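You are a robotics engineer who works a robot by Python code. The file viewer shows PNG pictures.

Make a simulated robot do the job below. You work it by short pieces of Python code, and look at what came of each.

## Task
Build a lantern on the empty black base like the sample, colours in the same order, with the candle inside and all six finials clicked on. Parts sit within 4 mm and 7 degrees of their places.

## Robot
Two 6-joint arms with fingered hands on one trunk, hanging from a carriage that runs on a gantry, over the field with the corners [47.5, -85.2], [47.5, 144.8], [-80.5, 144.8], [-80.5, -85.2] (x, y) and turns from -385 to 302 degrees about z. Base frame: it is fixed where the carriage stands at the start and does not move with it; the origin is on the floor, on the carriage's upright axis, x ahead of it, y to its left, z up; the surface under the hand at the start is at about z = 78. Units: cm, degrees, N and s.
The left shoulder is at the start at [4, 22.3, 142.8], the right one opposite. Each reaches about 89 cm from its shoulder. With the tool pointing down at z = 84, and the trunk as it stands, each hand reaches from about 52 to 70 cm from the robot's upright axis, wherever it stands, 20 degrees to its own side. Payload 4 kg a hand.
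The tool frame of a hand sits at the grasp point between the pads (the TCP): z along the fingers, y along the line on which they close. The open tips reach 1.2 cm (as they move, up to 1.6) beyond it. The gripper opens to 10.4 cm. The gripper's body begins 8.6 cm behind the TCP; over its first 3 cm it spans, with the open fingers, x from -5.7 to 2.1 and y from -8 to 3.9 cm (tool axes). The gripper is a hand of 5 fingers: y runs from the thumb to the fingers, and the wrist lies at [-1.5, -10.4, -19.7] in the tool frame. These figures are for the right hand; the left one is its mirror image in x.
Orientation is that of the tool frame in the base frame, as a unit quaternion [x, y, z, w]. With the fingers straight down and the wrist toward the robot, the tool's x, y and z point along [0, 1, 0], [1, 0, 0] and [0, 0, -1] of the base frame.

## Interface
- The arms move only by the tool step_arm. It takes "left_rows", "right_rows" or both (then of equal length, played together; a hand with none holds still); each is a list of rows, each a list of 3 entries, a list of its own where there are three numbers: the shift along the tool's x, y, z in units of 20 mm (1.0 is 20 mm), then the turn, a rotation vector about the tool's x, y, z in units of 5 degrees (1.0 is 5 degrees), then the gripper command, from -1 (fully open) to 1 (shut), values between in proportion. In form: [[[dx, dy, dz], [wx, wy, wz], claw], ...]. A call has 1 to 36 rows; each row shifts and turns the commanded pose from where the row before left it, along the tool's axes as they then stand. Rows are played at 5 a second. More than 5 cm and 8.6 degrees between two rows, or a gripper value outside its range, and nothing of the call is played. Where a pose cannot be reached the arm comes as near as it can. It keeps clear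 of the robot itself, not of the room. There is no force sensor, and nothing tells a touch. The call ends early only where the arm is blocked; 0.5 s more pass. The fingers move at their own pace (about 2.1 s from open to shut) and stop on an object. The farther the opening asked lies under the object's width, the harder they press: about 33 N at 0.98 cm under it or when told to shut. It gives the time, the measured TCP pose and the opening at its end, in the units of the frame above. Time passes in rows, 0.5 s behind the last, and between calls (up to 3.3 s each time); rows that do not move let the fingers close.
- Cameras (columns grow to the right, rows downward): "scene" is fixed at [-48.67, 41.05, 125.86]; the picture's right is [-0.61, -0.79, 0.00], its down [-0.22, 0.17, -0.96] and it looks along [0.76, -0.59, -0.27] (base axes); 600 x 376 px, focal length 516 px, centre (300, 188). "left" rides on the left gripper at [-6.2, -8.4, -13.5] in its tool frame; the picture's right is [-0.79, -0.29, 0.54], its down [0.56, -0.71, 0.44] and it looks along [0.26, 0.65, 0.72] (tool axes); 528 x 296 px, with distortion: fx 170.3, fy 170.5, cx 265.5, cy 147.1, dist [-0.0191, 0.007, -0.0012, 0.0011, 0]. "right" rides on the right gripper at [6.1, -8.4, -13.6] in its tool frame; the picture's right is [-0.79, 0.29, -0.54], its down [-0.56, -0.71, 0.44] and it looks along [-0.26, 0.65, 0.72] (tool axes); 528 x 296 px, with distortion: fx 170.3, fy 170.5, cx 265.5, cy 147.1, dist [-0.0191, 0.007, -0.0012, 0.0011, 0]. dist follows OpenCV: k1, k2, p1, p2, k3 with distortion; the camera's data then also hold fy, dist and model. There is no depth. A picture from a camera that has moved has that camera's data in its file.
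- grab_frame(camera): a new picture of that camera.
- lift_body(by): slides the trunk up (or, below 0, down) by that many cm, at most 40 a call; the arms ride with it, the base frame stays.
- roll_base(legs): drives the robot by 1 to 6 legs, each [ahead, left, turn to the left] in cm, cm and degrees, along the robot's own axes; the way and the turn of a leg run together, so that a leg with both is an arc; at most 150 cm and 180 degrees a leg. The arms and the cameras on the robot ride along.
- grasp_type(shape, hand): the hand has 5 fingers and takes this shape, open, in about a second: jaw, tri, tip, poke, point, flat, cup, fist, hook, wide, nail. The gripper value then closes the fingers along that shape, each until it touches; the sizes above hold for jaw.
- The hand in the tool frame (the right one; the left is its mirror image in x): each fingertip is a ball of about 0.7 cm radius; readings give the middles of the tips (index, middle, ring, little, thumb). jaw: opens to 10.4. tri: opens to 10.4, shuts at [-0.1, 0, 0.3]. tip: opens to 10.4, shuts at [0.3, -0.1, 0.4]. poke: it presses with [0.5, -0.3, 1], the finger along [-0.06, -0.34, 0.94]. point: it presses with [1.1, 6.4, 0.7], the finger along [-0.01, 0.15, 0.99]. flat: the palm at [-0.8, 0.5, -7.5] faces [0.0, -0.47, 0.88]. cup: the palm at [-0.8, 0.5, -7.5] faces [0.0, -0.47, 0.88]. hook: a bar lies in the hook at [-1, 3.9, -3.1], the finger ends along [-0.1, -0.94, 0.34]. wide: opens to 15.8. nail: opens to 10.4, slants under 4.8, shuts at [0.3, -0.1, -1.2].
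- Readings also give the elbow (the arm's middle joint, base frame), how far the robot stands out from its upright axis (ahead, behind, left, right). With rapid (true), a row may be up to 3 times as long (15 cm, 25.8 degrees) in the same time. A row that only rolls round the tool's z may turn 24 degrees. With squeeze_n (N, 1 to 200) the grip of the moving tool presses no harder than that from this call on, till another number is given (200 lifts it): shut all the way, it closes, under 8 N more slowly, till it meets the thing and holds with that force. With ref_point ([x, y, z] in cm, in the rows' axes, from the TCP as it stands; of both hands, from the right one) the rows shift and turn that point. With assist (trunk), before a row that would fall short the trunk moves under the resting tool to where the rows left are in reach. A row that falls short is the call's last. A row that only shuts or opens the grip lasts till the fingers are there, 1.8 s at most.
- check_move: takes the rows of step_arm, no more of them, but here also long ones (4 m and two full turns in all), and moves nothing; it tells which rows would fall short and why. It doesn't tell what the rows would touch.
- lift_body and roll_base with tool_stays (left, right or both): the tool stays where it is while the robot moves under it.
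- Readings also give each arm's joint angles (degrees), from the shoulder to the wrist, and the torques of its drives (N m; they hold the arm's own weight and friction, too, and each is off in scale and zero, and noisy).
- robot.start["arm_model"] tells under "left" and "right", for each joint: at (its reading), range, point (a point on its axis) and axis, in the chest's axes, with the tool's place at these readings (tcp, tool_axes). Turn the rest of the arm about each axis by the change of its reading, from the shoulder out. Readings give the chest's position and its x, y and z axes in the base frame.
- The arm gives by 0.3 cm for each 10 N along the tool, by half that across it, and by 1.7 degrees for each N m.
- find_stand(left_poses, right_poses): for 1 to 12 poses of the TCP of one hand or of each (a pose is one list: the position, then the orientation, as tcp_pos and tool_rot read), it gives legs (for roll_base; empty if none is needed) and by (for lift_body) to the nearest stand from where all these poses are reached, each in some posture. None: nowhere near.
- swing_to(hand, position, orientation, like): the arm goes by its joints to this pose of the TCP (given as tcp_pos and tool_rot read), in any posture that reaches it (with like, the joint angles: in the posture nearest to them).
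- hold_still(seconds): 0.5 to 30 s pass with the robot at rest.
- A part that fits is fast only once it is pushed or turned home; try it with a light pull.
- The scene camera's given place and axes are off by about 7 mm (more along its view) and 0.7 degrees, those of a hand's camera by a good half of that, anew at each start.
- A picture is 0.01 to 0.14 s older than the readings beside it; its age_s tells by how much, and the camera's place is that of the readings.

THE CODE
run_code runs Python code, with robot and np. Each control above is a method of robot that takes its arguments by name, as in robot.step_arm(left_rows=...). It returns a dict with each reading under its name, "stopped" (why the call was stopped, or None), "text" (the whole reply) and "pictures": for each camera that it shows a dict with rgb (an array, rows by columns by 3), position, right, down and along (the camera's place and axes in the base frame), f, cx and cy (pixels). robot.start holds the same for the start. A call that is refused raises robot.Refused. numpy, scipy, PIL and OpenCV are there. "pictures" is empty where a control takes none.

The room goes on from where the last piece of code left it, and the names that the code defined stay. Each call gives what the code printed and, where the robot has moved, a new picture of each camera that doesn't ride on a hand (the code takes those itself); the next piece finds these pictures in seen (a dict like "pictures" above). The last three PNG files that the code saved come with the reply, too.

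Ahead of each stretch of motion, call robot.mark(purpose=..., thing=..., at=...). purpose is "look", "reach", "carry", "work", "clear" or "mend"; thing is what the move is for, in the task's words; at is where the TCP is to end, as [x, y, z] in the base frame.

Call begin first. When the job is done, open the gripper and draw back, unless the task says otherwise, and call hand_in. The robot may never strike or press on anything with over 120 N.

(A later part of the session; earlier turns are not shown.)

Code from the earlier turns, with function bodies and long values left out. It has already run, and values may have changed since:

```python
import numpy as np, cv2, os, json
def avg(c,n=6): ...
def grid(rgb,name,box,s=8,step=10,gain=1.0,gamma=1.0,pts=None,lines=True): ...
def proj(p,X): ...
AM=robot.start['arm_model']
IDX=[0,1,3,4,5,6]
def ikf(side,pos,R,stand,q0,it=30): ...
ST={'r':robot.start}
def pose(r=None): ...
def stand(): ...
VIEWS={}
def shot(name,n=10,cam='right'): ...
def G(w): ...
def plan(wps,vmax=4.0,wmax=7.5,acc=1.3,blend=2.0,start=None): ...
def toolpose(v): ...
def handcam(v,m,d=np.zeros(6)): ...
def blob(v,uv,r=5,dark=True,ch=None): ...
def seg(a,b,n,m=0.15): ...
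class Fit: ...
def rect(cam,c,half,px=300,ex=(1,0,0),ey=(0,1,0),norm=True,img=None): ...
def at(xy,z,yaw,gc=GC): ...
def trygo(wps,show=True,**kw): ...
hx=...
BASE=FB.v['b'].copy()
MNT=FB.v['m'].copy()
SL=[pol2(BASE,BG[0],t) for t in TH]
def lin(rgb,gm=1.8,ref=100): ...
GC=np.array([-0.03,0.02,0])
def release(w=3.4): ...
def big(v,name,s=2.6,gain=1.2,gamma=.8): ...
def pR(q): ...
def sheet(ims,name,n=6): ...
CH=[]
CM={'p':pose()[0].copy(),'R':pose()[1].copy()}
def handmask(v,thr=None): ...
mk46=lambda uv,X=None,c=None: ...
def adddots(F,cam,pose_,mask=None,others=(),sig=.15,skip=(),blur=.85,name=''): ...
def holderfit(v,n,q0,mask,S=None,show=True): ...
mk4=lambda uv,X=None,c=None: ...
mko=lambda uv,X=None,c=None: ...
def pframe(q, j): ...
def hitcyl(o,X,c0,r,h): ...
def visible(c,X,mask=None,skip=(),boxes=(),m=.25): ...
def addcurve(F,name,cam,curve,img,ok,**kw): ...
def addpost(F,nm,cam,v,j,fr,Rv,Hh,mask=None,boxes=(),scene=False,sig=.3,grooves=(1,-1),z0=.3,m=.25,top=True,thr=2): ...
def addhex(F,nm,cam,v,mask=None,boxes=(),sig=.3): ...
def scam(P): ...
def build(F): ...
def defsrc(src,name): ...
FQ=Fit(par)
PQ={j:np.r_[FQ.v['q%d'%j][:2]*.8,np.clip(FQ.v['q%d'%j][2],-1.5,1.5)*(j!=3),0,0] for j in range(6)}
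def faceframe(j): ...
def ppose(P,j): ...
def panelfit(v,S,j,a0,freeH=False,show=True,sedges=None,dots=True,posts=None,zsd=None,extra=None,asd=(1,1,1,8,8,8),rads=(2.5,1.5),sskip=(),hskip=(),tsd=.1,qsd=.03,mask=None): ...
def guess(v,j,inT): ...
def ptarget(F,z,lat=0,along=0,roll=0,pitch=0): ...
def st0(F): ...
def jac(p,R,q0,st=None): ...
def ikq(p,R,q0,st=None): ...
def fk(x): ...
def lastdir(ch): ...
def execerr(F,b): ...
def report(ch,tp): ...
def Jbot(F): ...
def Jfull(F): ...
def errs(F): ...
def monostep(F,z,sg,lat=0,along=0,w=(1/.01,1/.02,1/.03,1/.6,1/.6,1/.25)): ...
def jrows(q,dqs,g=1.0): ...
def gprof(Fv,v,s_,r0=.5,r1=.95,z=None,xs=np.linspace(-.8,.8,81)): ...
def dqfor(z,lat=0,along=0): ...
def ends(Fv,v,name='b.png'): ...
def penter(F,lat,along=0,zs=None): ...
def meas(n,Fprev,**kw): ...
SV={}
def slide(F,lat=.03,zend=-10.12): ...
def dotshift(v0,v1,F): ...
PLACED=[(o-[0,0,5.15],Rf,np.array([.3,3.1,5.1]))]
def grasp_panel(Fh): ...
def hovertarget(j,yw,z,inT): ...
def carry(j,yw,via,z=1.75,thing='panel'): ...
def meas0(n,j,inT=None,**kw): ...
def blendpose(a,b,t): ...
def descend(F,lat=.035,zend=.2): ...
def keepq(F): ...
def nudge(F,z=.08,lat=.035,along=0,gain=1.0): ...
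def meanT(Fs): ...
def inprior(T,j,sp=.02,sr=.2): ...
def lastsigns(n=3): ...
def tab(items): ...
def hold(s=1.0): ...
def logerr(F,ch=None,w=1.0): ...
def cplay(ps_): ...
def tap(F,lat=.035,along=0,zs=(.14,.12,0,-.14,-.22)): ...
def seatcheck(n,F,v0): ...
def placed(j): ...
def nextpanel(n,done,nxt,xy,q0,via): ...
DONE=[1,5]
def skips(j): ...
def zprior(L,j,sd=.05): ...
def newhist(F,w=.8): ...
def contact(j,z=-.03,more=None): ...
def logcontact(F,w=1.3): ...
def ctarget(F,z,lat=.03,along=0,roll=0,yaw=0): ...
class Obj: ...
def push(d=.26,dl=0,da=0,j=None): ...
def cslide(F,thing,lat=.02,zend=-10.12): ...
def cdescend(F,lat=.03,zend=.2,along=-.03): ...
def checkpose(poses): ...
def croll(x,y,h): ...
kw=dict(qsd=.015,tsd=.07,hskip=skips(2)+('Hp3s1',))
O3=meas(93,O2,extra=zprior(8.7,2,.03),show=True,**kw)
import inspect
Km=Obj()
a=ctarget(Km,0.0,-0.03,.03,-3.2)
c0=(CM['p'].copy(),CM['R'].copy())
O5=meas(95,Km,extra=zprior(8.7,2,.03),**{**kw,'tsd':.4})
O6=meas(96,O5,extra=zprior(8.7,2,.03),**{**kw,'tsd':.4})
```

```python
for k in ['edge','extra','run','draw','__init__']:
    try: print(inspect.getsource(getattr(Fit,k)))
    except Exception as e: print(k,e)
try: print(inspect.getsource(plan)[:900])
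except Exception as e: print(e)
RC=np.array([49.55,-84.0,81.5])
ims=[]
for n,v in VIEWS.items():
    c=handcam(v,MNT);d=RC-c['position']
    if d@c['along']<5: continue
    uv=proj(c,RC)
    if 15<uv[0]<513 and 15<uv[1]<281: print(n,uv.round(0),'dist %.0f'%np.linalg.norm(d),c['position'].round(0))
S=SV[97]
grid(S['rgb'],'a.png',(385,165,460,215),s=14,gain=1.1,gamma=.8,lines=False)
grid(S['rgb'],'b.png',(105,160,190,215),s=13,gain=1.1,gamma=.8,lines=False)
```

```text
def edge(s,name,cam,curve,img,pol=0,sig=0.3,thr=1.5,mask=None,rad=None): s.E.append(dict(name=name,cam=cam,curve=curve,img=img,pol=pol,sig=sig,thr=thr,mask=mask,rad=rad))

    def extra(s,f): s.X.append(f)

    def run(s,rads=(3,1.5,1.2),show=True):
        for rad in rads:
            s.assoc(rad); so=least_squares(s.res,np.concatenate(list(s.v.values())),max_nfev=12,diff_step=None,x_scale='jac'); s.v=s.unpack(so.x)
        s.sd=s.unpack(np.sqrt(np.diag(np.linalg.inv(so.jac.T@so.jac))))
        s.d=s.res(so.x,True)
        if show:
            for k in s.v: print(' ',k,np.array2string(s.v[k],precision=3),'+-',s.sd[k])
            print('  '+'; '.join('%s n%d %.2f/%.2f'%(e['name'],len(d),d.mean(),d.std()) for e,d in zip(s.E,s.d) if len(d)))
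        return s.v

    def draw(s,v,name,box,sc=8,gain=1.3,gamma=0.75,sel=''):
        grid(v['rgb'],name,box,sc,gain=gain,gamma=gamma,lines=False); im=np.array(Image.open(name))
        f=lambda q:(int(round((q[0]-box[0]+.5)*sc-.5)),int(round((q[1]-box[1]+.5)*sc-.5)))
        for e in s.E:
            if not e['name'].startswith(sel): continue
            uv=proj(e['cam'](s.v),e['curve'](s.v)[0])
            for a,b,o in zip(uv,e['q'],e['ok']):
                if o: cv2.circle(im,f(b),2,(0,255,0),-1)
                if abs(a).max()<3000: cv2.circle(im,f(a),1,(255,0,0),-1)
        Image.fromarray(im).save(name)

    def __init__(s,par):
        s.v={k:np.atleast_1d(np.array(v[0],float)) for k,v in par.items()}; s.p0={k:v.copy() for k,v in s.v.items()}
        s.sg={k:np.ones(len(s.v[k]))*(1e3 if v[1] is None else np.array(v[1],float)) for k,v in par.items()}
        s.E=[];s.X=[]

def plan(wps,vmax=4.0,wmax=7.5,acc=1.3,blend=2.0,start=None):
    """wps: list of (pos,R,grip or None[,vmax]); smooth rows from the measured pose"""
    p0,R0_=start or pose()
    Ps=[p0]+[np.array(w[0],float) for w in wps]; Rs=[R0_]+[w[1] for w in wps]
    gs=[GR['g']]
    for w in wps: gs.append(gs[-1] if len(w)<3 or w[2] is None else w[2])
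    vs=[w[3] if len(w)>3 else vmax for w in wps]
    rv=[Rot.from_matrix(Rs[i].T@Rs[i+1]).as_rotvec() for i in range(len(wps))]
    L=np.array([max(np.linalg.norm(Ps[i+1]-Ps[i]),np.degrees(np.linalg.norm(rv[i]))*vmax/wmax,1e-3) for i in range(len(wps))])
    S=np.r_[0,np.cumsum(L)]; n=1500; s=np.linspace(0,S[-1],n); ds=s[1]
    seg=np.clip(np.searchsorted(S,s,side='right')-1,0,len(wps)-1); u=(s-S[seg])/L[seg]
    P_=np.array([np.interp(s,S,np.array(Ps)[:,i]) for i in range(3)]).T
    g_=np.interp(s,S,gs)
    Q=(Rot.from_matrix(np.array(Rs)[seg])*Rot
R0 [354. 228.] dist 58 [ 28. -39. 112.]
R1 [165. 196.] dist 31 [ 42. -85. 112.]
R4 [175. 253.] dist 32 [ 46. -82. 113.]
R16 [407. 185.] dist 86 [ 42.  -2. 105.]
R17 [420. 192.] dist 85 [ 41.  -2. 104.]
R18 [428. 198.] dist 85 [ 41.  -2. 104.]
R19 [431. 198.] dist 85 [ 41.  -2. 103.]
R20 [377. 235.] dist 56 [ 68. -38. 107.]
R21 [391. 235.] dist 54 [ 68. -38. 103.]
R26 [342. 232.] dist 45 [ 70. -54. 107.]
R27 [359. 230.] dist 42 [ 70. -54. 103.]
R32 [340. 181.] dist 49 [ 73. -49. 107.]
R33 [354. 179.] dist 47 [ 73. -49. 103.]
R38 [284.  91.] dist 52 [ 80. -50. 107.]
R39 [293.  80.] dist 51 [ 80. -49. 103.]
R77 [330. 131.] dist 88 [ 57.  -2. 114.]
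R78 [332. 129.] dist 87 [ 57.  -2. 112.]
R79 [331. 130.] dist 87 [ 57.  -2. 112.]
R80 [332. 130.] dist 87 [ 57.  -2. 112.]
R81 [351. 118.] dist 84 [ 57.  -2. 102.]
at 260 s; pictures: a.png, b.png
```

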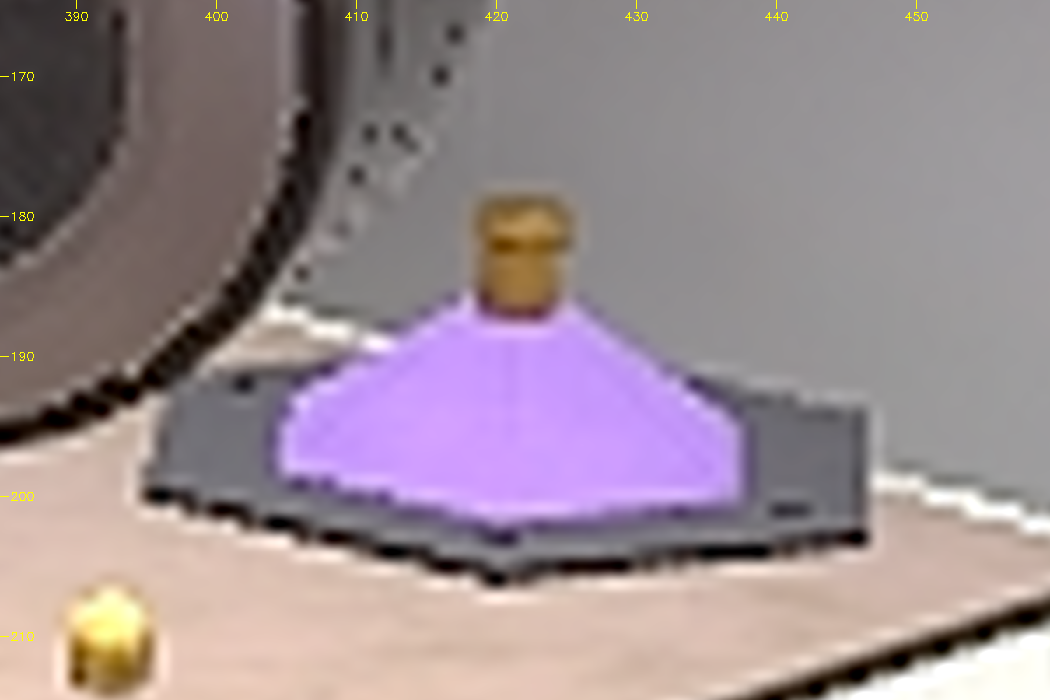

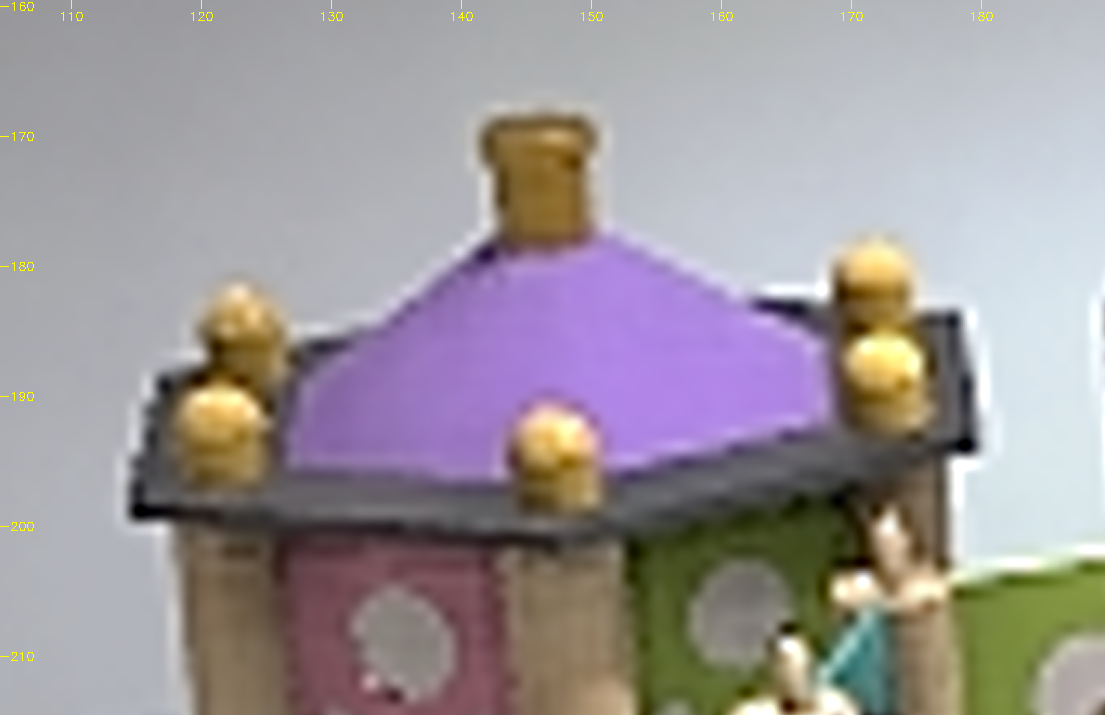

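```python
grid(VIEWS['R1']['rgb'],'a.png',(100,130,240,260),s=7,gain=1.5,gamma=.7,lines=False)
grid(VIEWS['R4']['rgb'],'b.png',(100,180,250,296),s=7,gain=1.5,gamma=.7,lines=False)
for n,v in VIEWS.items():
    c=handcam(v,MNT);X=np.array([73.5,-5.3,93]);d=X-c['position']
    if d@c['along']<5: continue
    uv=proj(c,X)
    if 15<uv[0]<513 and 15<uv[1]<281 and np.linalg.norm(d)<28: print(n,uv.round(0),'dist %.0f'%np.linalg.norm(d),c['position'].round(0))
```

```text
R22 [278.  68.] dist 28 [ 49.  -9. 105.]
R23 [278.  67.] dist 28 [ 49.  -9. 104.]
R24 [280.  63.] dist 27 [ 49.  -8. 103.]
R25 [280.  63.] dist 27 [ 49.  -8. 103.]
R28 [353. 162.] dist 27 [ 50. -10. 105.]
R29 [348. 157.] dist 28 [ 49.  -9. 104.]
R30 [351. 153.] dist 27 [ 49.  -9. 103.]
R67 [277.  63.] dist 25 [ 50.  -2. 102.]
R77 [ 64. 104.] dist 27 [ 57.  -2. 114.]
R78 [57. 89.] dist 25 [ 57.  -2. 112.]
R79 [57. 90.] dist 25 [ 57.  -2. 112.]
R80 [54. 87.] dist 25 [ 57.  -2. 112.]
at 260 s; pictures: a.png, b.png
```

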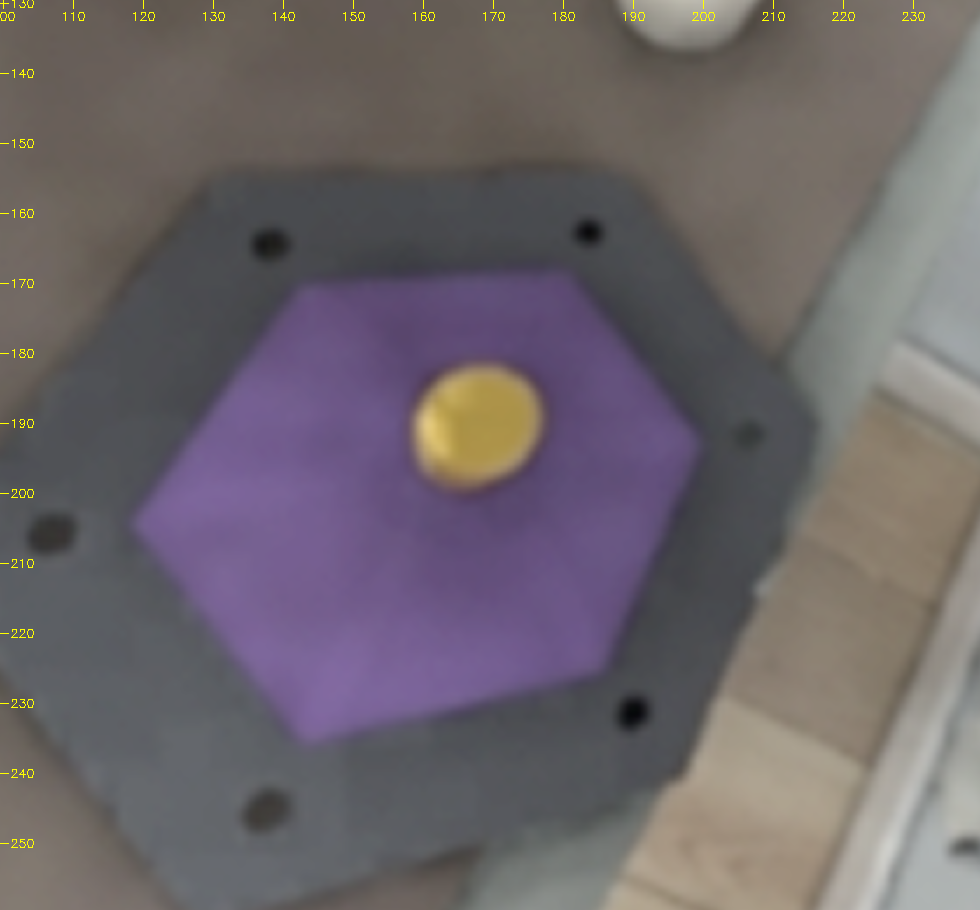

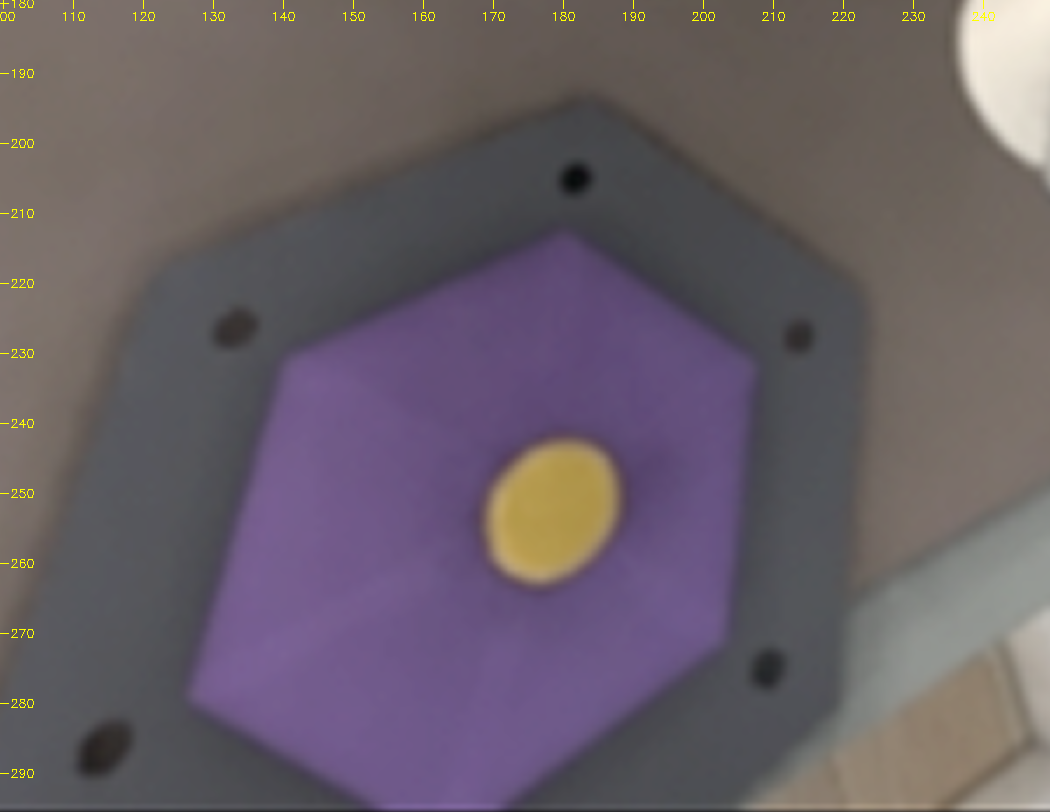

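```python
defsrc('''
def rpose(a): return np.array(a[:3]),axR(a[3:5])@Rz(a[5])

def rW(a,X,T=None):
    p,R=rpose(a);return p+X@R.T if T is None else (p+X@R.T,T@R.T)

def hx(r,k,z=0): return np.array([r*np.cos(k*np.pi/3),r*np.sin(k*np.pi/3),z])

def purple(v): return lin(v['rgb'],1.3)@np.array([.4,-1,.6])

def gold(v): return lin(v['rgb'],1.3)@np.array([.5,.5,-1])

def roofvis(c,a,X,mask=None,cone=True,m=.15):
    o=c['position'];ok=(X-o)@c['along']>3;uv=proj(c,X);h,w=c['rgb'].shape[:2]
    ok&=(uv[:,0]>4)&(uv[:,0]<w-4)&(uv[:,1]>4)&(uv[:,1]<h-4)
    if mask is not None: ok&=mask(np.nan_to_num(uv))
    p,R=rpose(a);ol=R.T@(o-p);Xl=(X-p)@R;t=np.linspace(.0,1,400)[:,None,None]
    d=ol-Xl;d/=np.linalg.norm(d,axis=1)[:,None];Y=Xl[None]+d[None]*(.45+t*16)
    N=np.array([hx(1,k+.5)[:2] for k in range(6)]);rr=(Y[...,:2]@N.T).max(-1)/.866;r=np.hypot(Y[...,0],Y[...,1]);z=Y[...,2]
    if cone: ok&=~(((z>0)&(z<RG['zc']+m)&(rr<RG['Rc']+m-(RG['Rc']-1.5)*z/RG['zc']))|((z>0)&(z<RG['zk']+m)&(r<1.15+m))).any(0)
    return ok
''','roof1')
RG=dict(Rp=8.8,Rc=5.8,zc=3.0,zk=5.2,th=.5)
def addroof(F,nm,cam,v,A,mask=None,scene=False,G_=None,plate=True,sig=.3):
    G_=G_ or (lambda P,k:RG[k]);c=cam(F.v);a=A(F.v);p,R=rpose(a);ol=R.T@(c['position']-p);L=lin(v['rgb'],1.6);pu=purple(v)
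    for k in range(6):
        n_=hx(1,k+.5);near=n_@ol>RG['Rp']*.866
        if plate:
            cv=lambda P,k=k,near=near:rW(A(P),*seg(hx(G_(P,'Rp'),k,-G_(P,'th')*near),hx(G_(P,'Rp'),k+1,-G_(P,'th')*near),10,.1))
            addcurve(F,nm+'p%d'%k,cam,cv,L,roofvis(c,a,cv(F.v)[0],mask),sig=sig*1.3,thr=2)
        sl=(RG['Rc']-1.5)*.866/RG['zc']
        if n_@ol-RG['Rc']*.866+ol[2]*sl>2:
            cv=lambda P,k=k:rW(A(P),*seg(hx(G_(P,'Rc'),k),hx(G_(P,'Rc'),k+1),8,.12))
            addcurve(F,nm+'c%d'%k,cam,cv,pu,roofvis(c,a,cv(F.v)[0]+R@(n_*.3),mask),sig=sig,thr=1)
def addholes(F,nm,cam,v,A,mask=None,sig=.15,r=None,ks=range(6)):
    c=cam(F.v);a=A(F.v);X=rW(a,np.array([hx(6.984,k) for k in range(6)]));ok=roofvis(c,a,X,mask,m=.4);out=[]
    for k in ks:
        if ok[k]:
            uv=proj(c,X[k]);rr=r or int(np.ceil(np.linalg.norm(proj(c,X[k]+[.4,0,0])-uv)+2.2));out.append((k,np.array(blob(v,uv,rr))))
    F.holes=getattr(F,'holes',{});f=lambda P:np.concatenate([(proj(cam(P),rW(A(P),hx(6.984,k)[None])[0])-uv)/sig for k,uv in out]) if out else np.zeros(0)
    F.holes[nm]=(out,f,sig);F.extra(f)
par={'a':((49.55,-84,79.27,0,0,7.6),(1,1,.3,.1,.1,5)),'Rp':(8.8,.5),'Rc':(5.8,.5),'th':(.5,.2),'ds':(FQ.v['ds'],.012),'e':((0,0),.5)}
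vs=['R1','R4']
for n in vs: par['d'+n]=(np.zeros(6),[.07,.07,.07,.12,.12,.12]);VIEWS[n]['T0']=toolpose(VIEWS[n])
F=Fit(par);A=lambda P:P['a'];G_=lambda P,k:P[k][0]
def scam2(P):
    c=scam(P);c['cx']=c['cx']+P['e'][0];c['cy']=c['cy']+P['e'][1];return c
for rd in (3,2,1.5):
    F.E=[];F.X=[]
    for n in vs:
        cam=lambda P,n=n:handcam(VIEWS[n],MNT,P['d'+n]);addroof(F,n,cam,VIEWS[n],A,G_=G_);addholes(F,n,cam,VIEWS[n],A)
    addroof(F,'S',scam2,SV[97],A,G_=G_)
    F.run((rd,),show=rd==1.5)
for n in vs: o,f,s_=F.holes[n];print([k for k,_ in o],(f(F.v)*s_).round(2))
F.draw(VIEWS['R1'],'a.png',(80,130,240,270),6,sel='R1');F.draw(SV[97],'b.png',(385,165,460,215),14,sel='S');RF=F
```

```text
a [ 49.615 -83.982  79.313   0.197   0.005   7.58 ] +- [0.05 0.06 0.05 0.09 0.09 0.1 ]
  Rp [9.269] +- [0.01]
  Rc [5.76] +- [0.01]
  th [0.334] +- [0.04]
  ds [-0.001  0.018 -0.033] +- [0.01 0.01 0.01]
  e [0.063 0.247] +- [0.19 0.18]
  dR1 [-0.019  0.018  0.001 -0.107  0.064  0.044] +- [0.05 0.05 0.05 0.11 0.11 0.09]
  dR4 [ 0.047 -0.041 -0.017 -0.105 -0.045  0.018] +- [0.05 0.05 0.05 0.11 0.11 0.09]
  R1p0 n10 -0.45/0.40; R1c0 n8 -0.03/0.25; R1p1 n10 -0.03/0.24; R1c1 n8 0.08/0.16; R1p2 n5 -0.00/0.21; R1c2 n8 -0.06/0.10; R1p3 n5 1.31/0.69; R1c3 n8 -0.08/0.11; R1p4 n9 0.66/0.52; R1c4 n8 -0.08/0.16; R1p5 n10 -0.16/0.72; R1c5 n8 -0.04/0.26; R4p0 n10 -0.34/0.09; R4c0 n8 -0.03/0.15; R4p1 n8 -0.10/0.23; R4c1 n8 -0.02/0.22; R4p2 n6 -0.31/0.61; R4c2 n8 0.05/0.09; R4c3 n4 0.06/0.12; R4p4 n1 0.80/0.00; R4c4 n6 -0.03/0.07; R4p5 n10 0.07/0.39; R4c5 n8 0.10/0.17; Sp0 n9 0.31/0.72; Sc0 n8 0.18/0.12; Sp1 n10 -0.00/0.11; Sc1 n8 0.09/0.08; Sp2 n10 0.02/0.15; Sc2 n8 0.11/0.09; Sp3 n10 0.81/0.12; Sc3 n8 -0.07/0.06; Sp4 n5 0.34/0.25; Sp5 n6 0.13/0.71
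[0, 1, 2, 3, 4, 5] [-0.09 -0.02 -0.14 -0.08  0.07  0.11 -0.31 -0.32 -0.09 -0.12  0.45 -0.06]
[0, 1, 2, 3, 5] [ 0.15  0.   -0.    0.01 -0.13 -0.25 -0.14 -0.04  0.08 -0.27]
at 260 s; pictures: a.png, b.png
```

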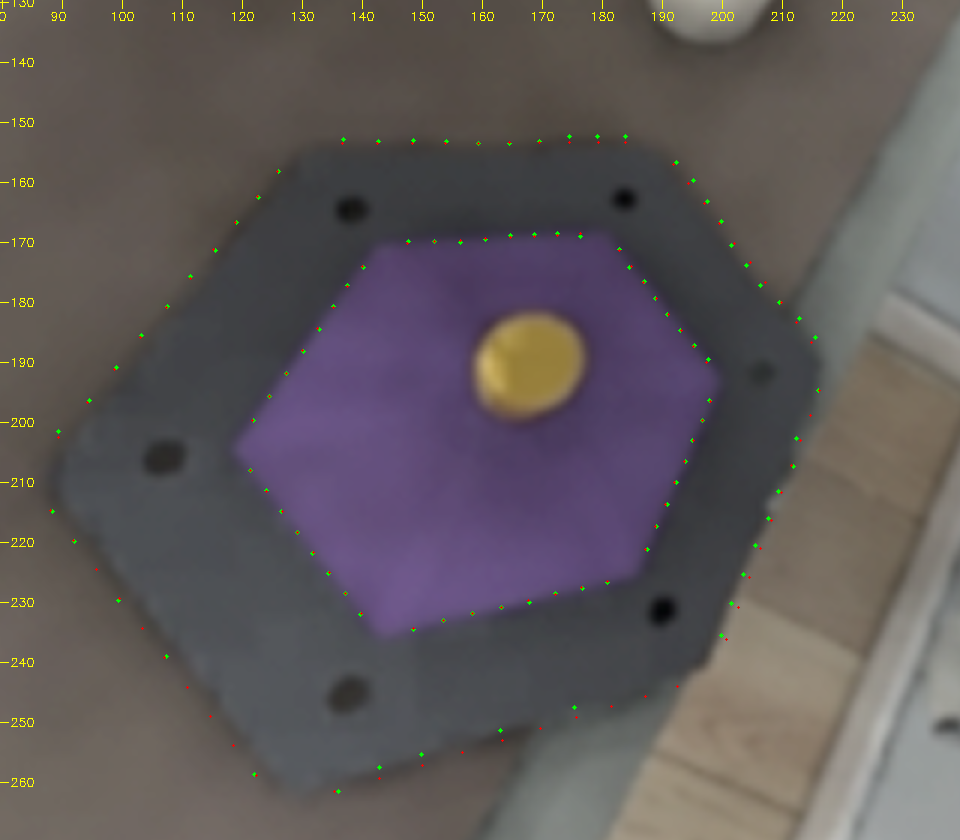

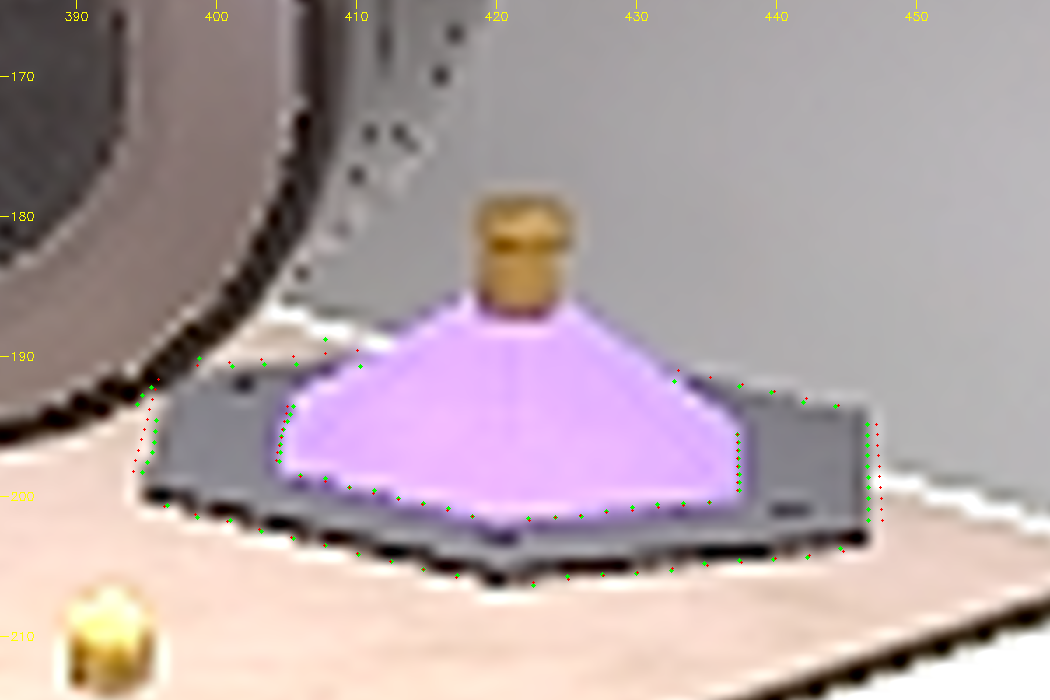

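```python
ims=[]
for n in ['R67','R24','R30','R78']:
    v=VIEWS[n];c=handcam(v,MNT);X=np.array([73.5,-5.3,93.2]);d=X-c['position'];d[2]=0;d/=np.linalg.norm(d);ex=np.cross(d,[0,0,1])
    ims.append(rect(c,X,(8,4),800,ex=ex,ey=(0,0,1),img=v['rgb'].astype(float)**.8))
sheet(ims,'a.png',2)
ims=[]
for n in ['R27','R33','R39','R21']:
    v=VIEWS[n];c=handcam(v,MNT);X=np.array([49.6,-84,83.0]);d=X-c['position'];d[2]=0;d/=np.linalg.norm(d);ex=np.cross(d,[0,0,1])
    ims.append(rect(c,X,(4,4),400,ex=ex,ey=(0,0,1),img=v['rgb'].astype(float)**.8))
c=scam(RF.v);d=X-c['position'];d[2]=0;d/=np.linalg.norm(d);ex=np.cross(d,[0,0,1]);ims.append(rect(c,X,(4,4),400,ex=ex,ey=(0,0,1),img=SV[97]['rgb']))
X=np.array([73.5,-5.3,94]);d=X-c['position'];d[2]=0;d/=np.linalg.norm(d);ex=np.cross(d,[0,0,1]);ims.append(rect(c,X,(4,4),400,ex=ex,ey=(0,0,1),img=SV[97]['rgb']))
for im in ims:
    for k in range(9): cv2.line(im,(0,k*50),(14,k*50),(0,255,255),1);cv2.line(im,(k*50,0),(k*50,14),(0,255,255),1)
sheet(ims,'b.png',3)
```

```text
at 260 s; pictures: a.png, b.png
```

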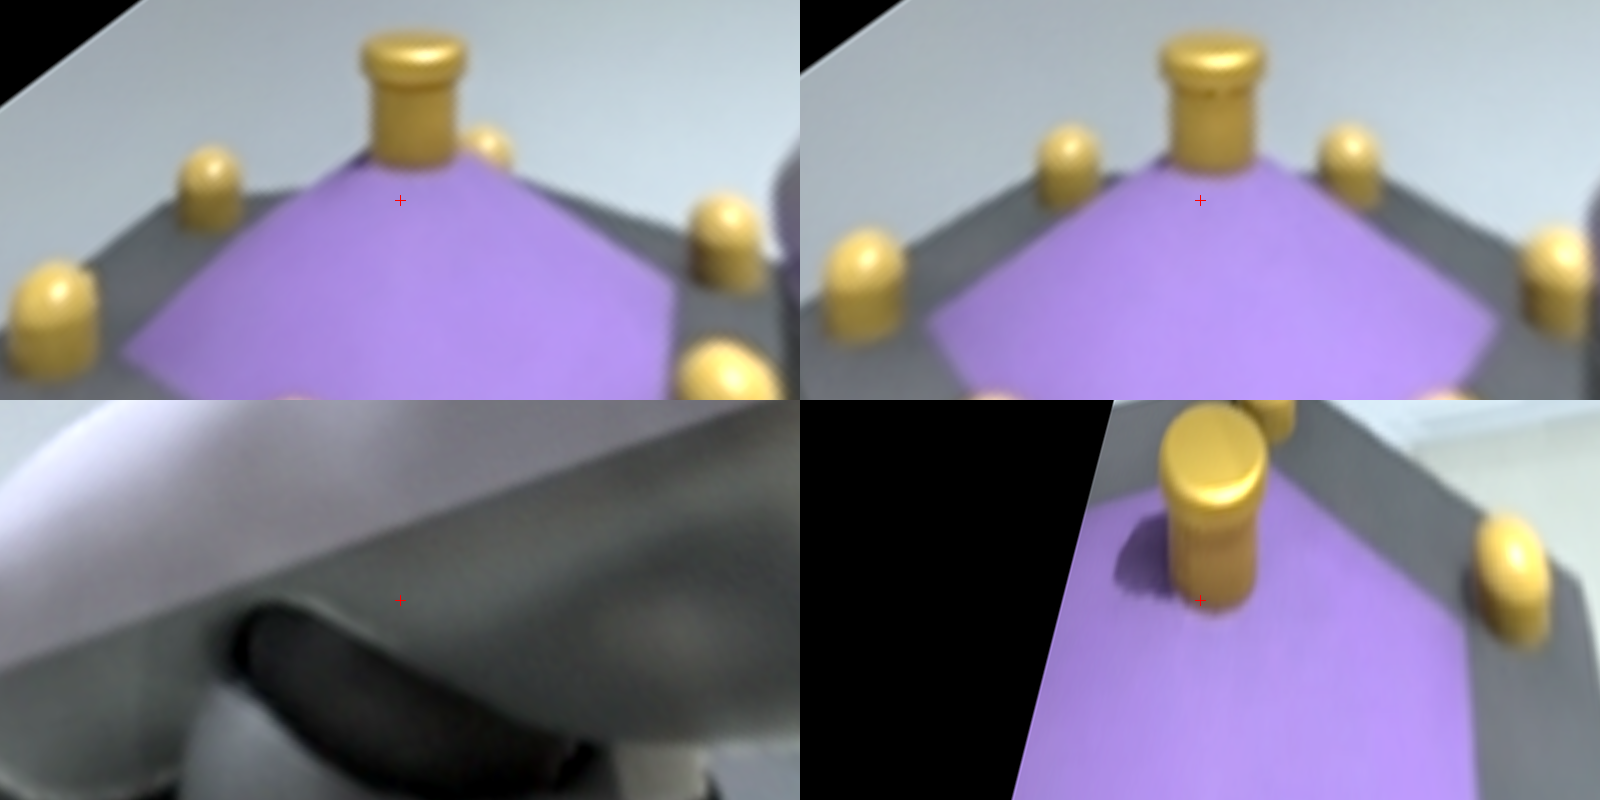

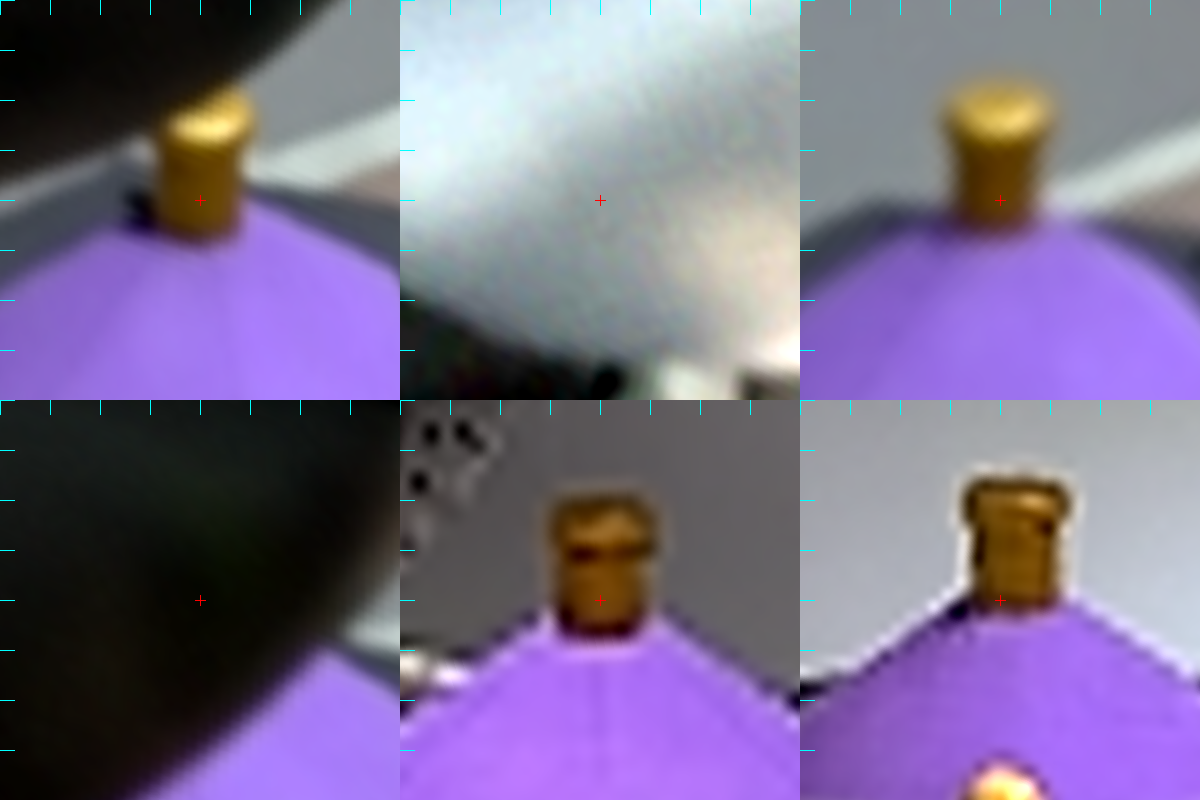

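```python
RG.update(Rp=9.0,Rc=5.76,zc=3.2,zk=5.5,th=.55)
r=ST['r'];print({k:v for k,v in r.items() if k not in('text','pictures')})
C0=np.array(BASE[:2])
for yaw in (-15,-8,-2,5,12,20):
    for z in (83.7,95.2,99):
        p,R=at(C0,z,yaw,np.zeros(3));q,e,_=ikf('right',p,R,stand(),r['right_joint angles'],60)
        print(yaw,z,q[IDX].round(0),round(e,2),checkpose([(p,R)])[:90])
print(AM['right']['range'],GC)
```

```text
{'stopped': None, 't': 259.8, 'left_tcp_pos': [26.32, 64.61, 107.75], 'left_tool_rot': [0.525, 0.851, 0.0, 0.0], 'left_width': 10.38, 'left_shape': 'jaw', 'left_fingertips': [[-1.12, 5.85, 0.36], [1.01, 5.87, 0.44], [3.12, 5.85, -0.01], [5.47, 5.53, -1.81], [0.06, -5.92, 0.2]], 'left_joint angles': [25.0, 25.1, 0.0, 92.1, 24.9, -79.9, 0.9], 'left_joint torques': [15.93, 6.1, 0.57, 6.33, -1.09, 1.01, -0.11], 'left_elbow': [-6.37, 42.0, 116.1], 'right_tcp_pos': [47.24, -7.83, 89.15], 'right_tool_rot': [0.703, 0.71, 0.03, 0.036], 'right_width': 0.08, 'right_shape': 'tri', 'right_fingertips': [[0.66, 0.64, 0.33], [-1.02, 0.44, 0.32], [-2.69, -0.35, -6.51], [-4.3, -0.81, -7.16], [-0.03, -0.7, 0.19]], 'right_joint angles': [-6.6, -1.3, 0.0, 97.0, -23.3, -53.4, 33.1], 'right_joint torques': [5.42, 1.62, 0.38, 9.28, -0.96, 1.15, 0.07], 'right_elbow': [4.82, -18.01, 108.27], "right joints allow a turn about the tool's z of": [130.0, -160.0], 'trunk travel left (down, up)': [-76.1, 3.9], 'robot x, y, heading': [-7.69, -0.29, 26.6], 'stands out': [66.8, 9.4, 48.7, 37.7], 'chest position': [-7.67, -0.02, 142.82], 'chest axes': [[0.8936, 0.4489, 0.0], [-0.4489, 0.8936, 0.0], [0.0, 0.0, 1.0]]}
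-15 83.7 [  7.   1.  72. -28. -54.  53.] 0.0 every row is in reach
-15 95.2 [  7.   2.  94. -23. -74.  43.] 0.0 every row is in reach
-15 99 [  9.   2. 100. -22. -80.  40.] 0.0 every row is in reach
-8 83.7 [  6.   3.  74. -23. -51.  45.] 0.0 every row is in reach
-8 95.2 [  6.   3.  96. -18. -72.  36.] 0.0 every row is in reach
-8 99 [  8.   3. 102. -17. -79.  34.] 0.0 every row is in reach
-2 83.7 [  6.   4.  75. -18. -49.  37.] 0.0 every row is in reach
-2 95.2 [  5.   5.  98. -13. -71.  30.] 0.0 every row is in reach
-2 99 [  7.   5. 103. -12. -77.  29.] 0.0 every row is in reach
5 83.7 [  5.   5.  77. -11. -48.  28.] 0.0 every row is in reach
5 95.2 [  5.   7.  99.  -7. -69.  24.] 0.0 every row is in reach
5 99 [  6.   8. 105.  -6. -76.  23.] 0.0 every row is in reach
12 83.7 [  5.   7.  78.  -4. -47.  18.] 0.0 every row is in reach
12 95.2 [  4.   9. 100.  -1. -69.  17.] 0.0 every row is in reach
12 99 [  6.  10. 106.  -0. -75.  17.] 0.0 every row is in reach
20 83.7 [  5.   9.  79.   5. -47.   7.] 0.0 every row is in reach
20 95.2 [  4.  12. 101.   6. -68.   9.] 0.0 every row is in reach
20 99 [  5.  13. 106.   7. -75.  10.] 0.0 every row is in reach
[[-66.0, 170.0], [-23.0, 147.0], [0.0, 0.0], [2.0, 144.0], [-164.0, 164.0], [-115.0, 115.0], [-172.0, 172.0]] [-0.03  0.02  0.  ]
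at 260 s; pictures: scene
```

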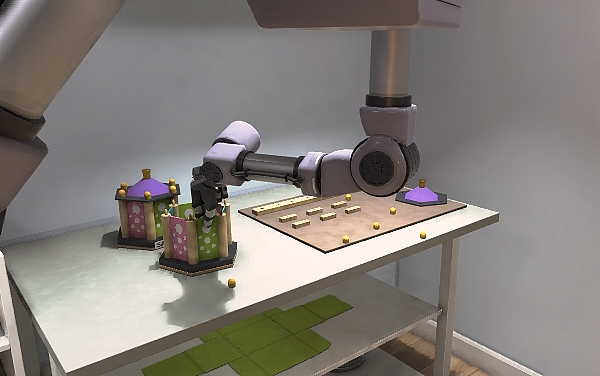

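```python
p,R=pose();ph,Rh=at(C0+[-1.0,0.2],97.5,-2,np.zeros(3))
robot.mark(purpose='clear',thing='green panel',at=list(map(float,ph)))
release(2.2);placed(2);DONE.append(2)
p,R=pose()
trygo([(p+[0,0,4.8],R,G(2.2),2.5),(ph,Rh,G(4.2))],blend=1.5)
v=shot('R98',16);SV[98]=avg('scene',8);big(v,'a.png')
grid(SV[98]['rgb'],'c.png',(140,180,250,280),s=8,gain=1.1,gamma=0.8,lines=False)
```

```text
t 261.3 pos [47.24 -7.84 89.15] yaw 0.57 ztilt [ 5.26 -0.38] w 2.31 q [ -7.  -1.   0.  97. -23. -53.  33.] stand [-7.69, -0.29, 26.6] 142.82  
    chain err [-0.01  0.17  0.08] [0.24 0.09 0.35]  call err [ 0.   -0.01  0.  ] [0.08 0.08 0.  ]
 min margin 21 at row 2, max joint step 6
t 263.0 pos [51.92 -8.35 97.47] yaw -2.11 ztilt [-0.25 -0.24] w 4.22 q [  5.   4.   0. 103. -14. -76.  29.] stand [-7.69, -0.29, 26.6] 142.82  
    chain err [-0.17  0.32  0.04] [-0.    0.33  0.24]  call err [-0.17  0.16 -0.03] [-0.24  0.25 -0.11]
   rows 7 err [-0.17  0.16 -0.03] [-0.24  0.25 -0.11]
at 263 s; pictures: scene, a.png, c.png
```

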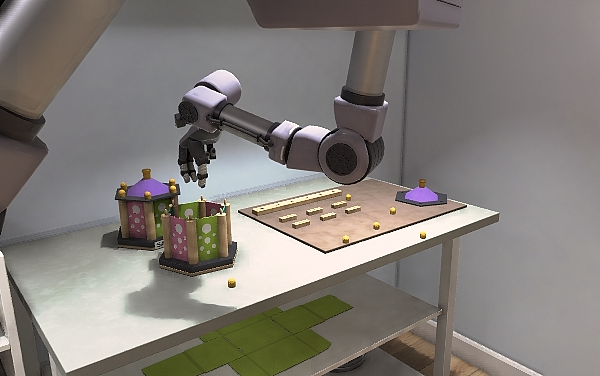

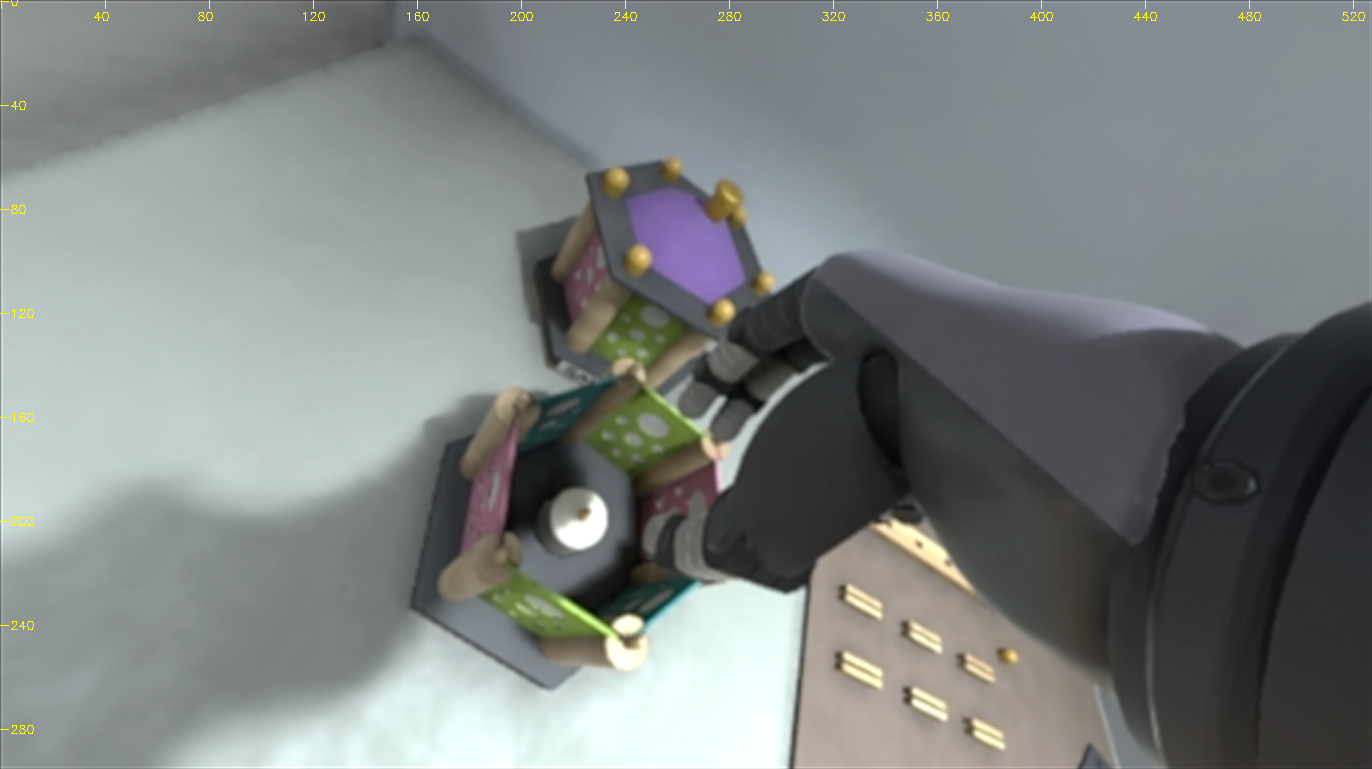

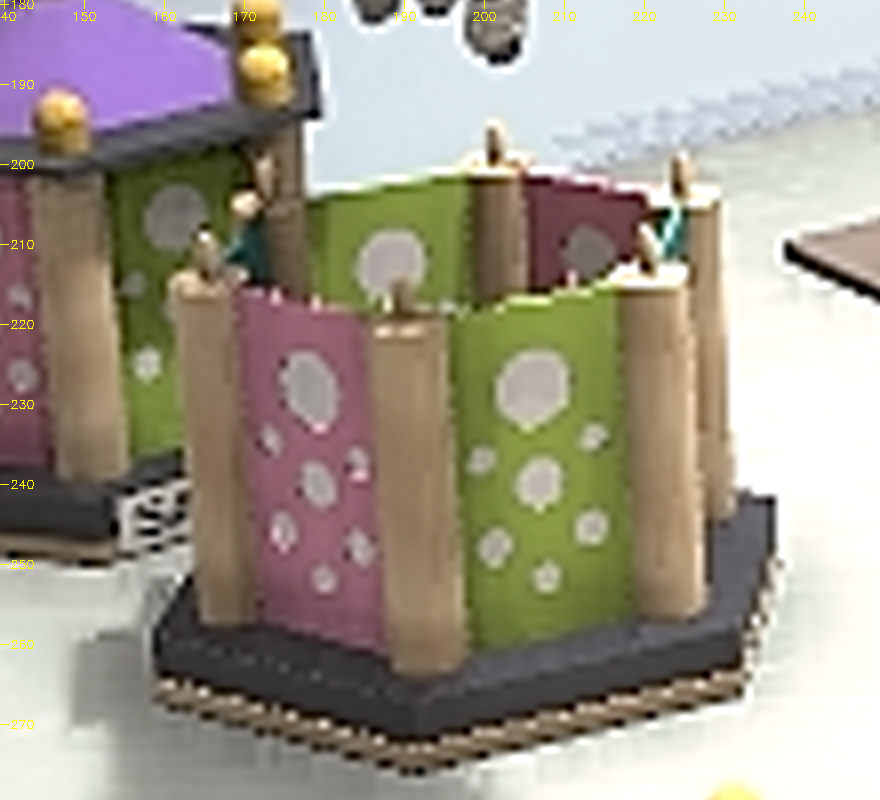

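```python
v=VIEWS['R98'];v['T0']=toolpose(v);S=SV[98]
par={'d':(np.zeros(6),[.07,.07,.07,.12,.12,.12]),'ds':(FQ.v['ds'],.012),'Rv':(1.06,.004),'Ht':(10.03,.02)}
for k in range(6): par['q%d'%k]=(PQ[k],(.015,.015,1.5,.6,.6))
F=Fit(par);cam=lambda P:handcam(v,MNT,P['d'])
grid(v['rgb'],'a.png',(150,125,290,275),s=6,gain=1.3,gamma=.8,lines=False)
from matplotlib_free import * if False else None
```

```text
Traceback (most recent call last):
  File "code185", line 6
    from matplotlib_free import * if False else None
                                  ^^
SyntaxError: invalid syntax
at 263 s; pictures: none, as the robot has not moved
```

```python
v=VIEWS['R98'];v['T0']=toolpose(v);S=SV[98]
def handmask(v,poly):
    M=np.zeros((296,528),np.uint8);cv2.fillPoly(M,[np.array(poly,np.int32)],1);return M
HM5=handmask(v,[(258,152),(275,125),(303,100),(325,92),(400,112),(480,122),(528,112),(528,296),(436,296),(420,262),(375,235),(340,205),(305,232),(270,228),(244,214),(244,196),(270,187),(281,172),(270,170)])
mk5=lambda uv,X=None,c=None:HM5[np.clip(np.round(uv[:,1]).astype(int),0,295),np.clip(np.round(uv[:,0]).astype(int),0,527)]==0
par={'d':(np.zeros(6),[.07,.07,.07,.12,.12,.12]),'ds':(FQ.v['ds'],.012),'Rv':(1.06,.004),'Ht':(10.03,.02)}
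for k in range(6): par['q%d'%k]=(PQ[k],(.015,.015,1.5,.6,.6))
F=Fit(par);cam=lambda P:handcam(v,MNT,P['d'])
for rd in (2,1.5,1.2):
    F.E=[];addhex(F,'H',cam,v,mk5,PLACED)
    for k in range(6):
        addpost(F,'Hp%d'%k,cam,v,k,lambda P,k=k:pframe(P['q%d'%k],k),lambda P:P['Rv'][0],lambda P:P['Ht'][0],mk5,PLACED,grooves=())
        addpost(F,'Sp%d'%k,scam,S,k,lambda P,k=k:pframe(P['q%d'%k],k),lambda P:P['Rv'][0]+.008,lambda P:P['Ht'][0],None,PLACED,scene=True,thr=4,top=False,sig=.4,grooves=())
    F.run((rd,),show=rd==1.2)
FP=F;c=cam(F.v);ims=[];cs=scam(F.v)
for cc,img in ((c,v['rgb']),(cs,S['rgb'])):
  for k in range(6):
    X=SL[k]+[PQ[k][0],PQ[k][1],10.7];d=X-cc['position'];dn=d/np.linalg.norm(d);d[2]=0;d/=np.linalg.norm(d);ex=np.cross(d,[0,0,1]);ey=np.cross(ex,dn)
    im=rect(cc,X,1.5,240,ex=ex,ey=ey,img=img.astype(float)**.8)
    for z in (10.03,11.35):
        q=(np.array([0,0,z-10.7])@ey)*80;cv2.drawMarker(im,(120,int(120-q)),(0,255,255),cv2.MARKER_CROSS,8,1)
    ims.append(im)
sheet(ims,'a.png',6)
```

```text
d [-0.001 -0.026 -0.011 -0.1    0.009 -0.02 ] +- [0.03 0.03 0.05 0.1  0.1  0.1 ]
  ds [-0.005  0.012 -0.039] +- [0.01 0.01 0.01]
  Rv [1.063] +- [0.]
  Ht [10.03] +- [0.02]
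  q0 [ 0.007  0.016 -0.542  0.066  0.129] +- [0.01 0.01 1.5  0.24 0.37]
  q1 [ 0.034  0.017 -1.341  0.069  0.426] +- [0.01 0.01 1.5  0.18 0.34]
  q2 [ 0.017 -0.     1.555  0.138 -0.108] +- [0.01 0.01 1.5  0.17 0.21]
  q3 [ 0.039 -0.009  0.42   0.059 -0.099] +- [0.01 0.01 1.5  0.27 0.21]
  q4 [ 0.038 -0.009 -2.113 -0.417  0.239] +- [0.01 0.01 1.5  0.42 0.54]
  q5 [ 0.046  0.004  1.02   0.01  -0.083] +- [0.01 0.01 1.5  0.6  0.6 ]
  Hh3 n2 -0.21/0.00; Hp0s8 n2 0.11/0.47; Hp0o n3 0.01/0.13; Hp0f n2 0.15/0.09; Sp0s1 n3 0.22/0.19; Hp1s0 n3 -0.20/0.07; Hp1s6 n10 0.04/0.22; Hp1o n3 -0.06/0.25; Hp1f n2 -0.09/0.01; Sp1s6 n9 0.34/0.25; Sp1f n3 0.23/0.15; Hp2s9 n10 -0.20/0.30; Hp2s3 n10 0.25/0.30; Hp2o n2 -0.06/0.04; Hp2f n4 0.12/0.13; Sp2s9 n10 0.02/0.20; Sp2s3 n8 -0.13/0.40; Sp2f n5 0.40/0.17; Hp3s6 n9 0.38/0.48; Hp3s0 n2 0.07/0.42; Hp3o n3 0.00/0.18; Hp3f n2 -0.63/0.36; Sp3s7 n10 -0.08/0.24; Sp3f n4 0.23/0.45; Hp4s11 n2 -0.06/0.11; Hp4f n1 0.30/0.00; Sp4s5 n10 0.02/0.29; Sp4f n2 0.23/0.02; Hp5f n1 -0.42/0.00
at 263 s; pictures: a.png
```

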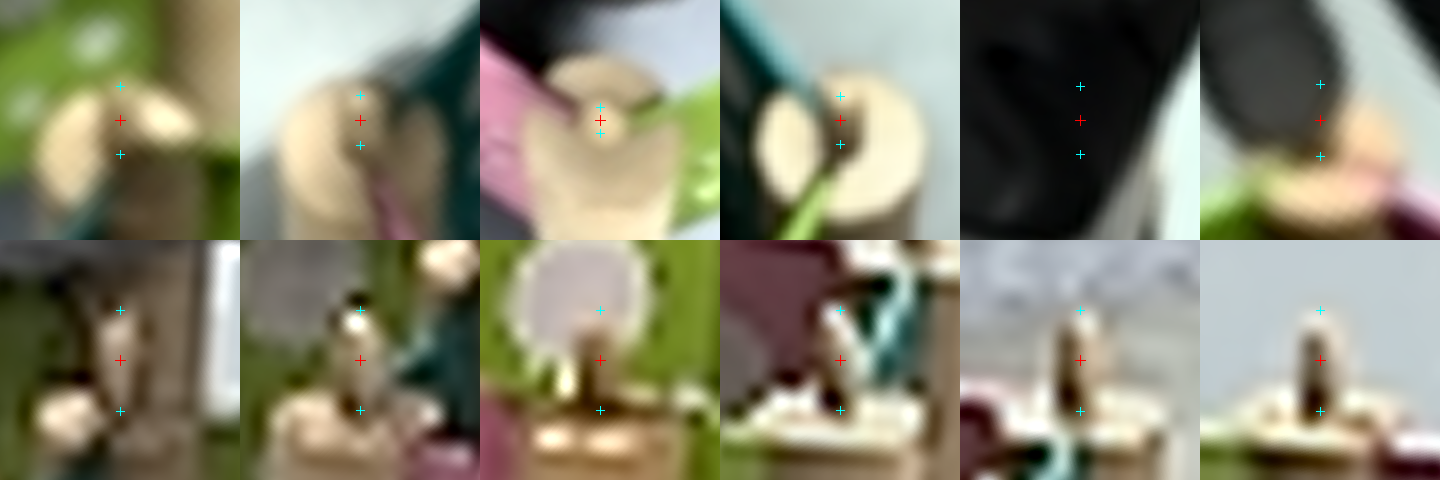

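```python
robot.mark(purpose='reach',thing='roof',at=[49.6,-84.0,83.7])
croll(-7.1,-60.5,11.9)
v=shot('R99',12);SV[99]=avg('scene',6);big(v,'a.png')
```

```text
t 266.6 pos [ 48.44 -83.91  97.53] yaw -16.58 ztilt [-0.21 -0.3 ] w 4.23 q [  5.   4.   0. 103. -14. -75.  29.] stand [-6.87, -60.65, 11.9] 142.77  
    chain err after roll [-0.39  0.02  0.1 ]
at 267 s; pictures: scene, a.png
```

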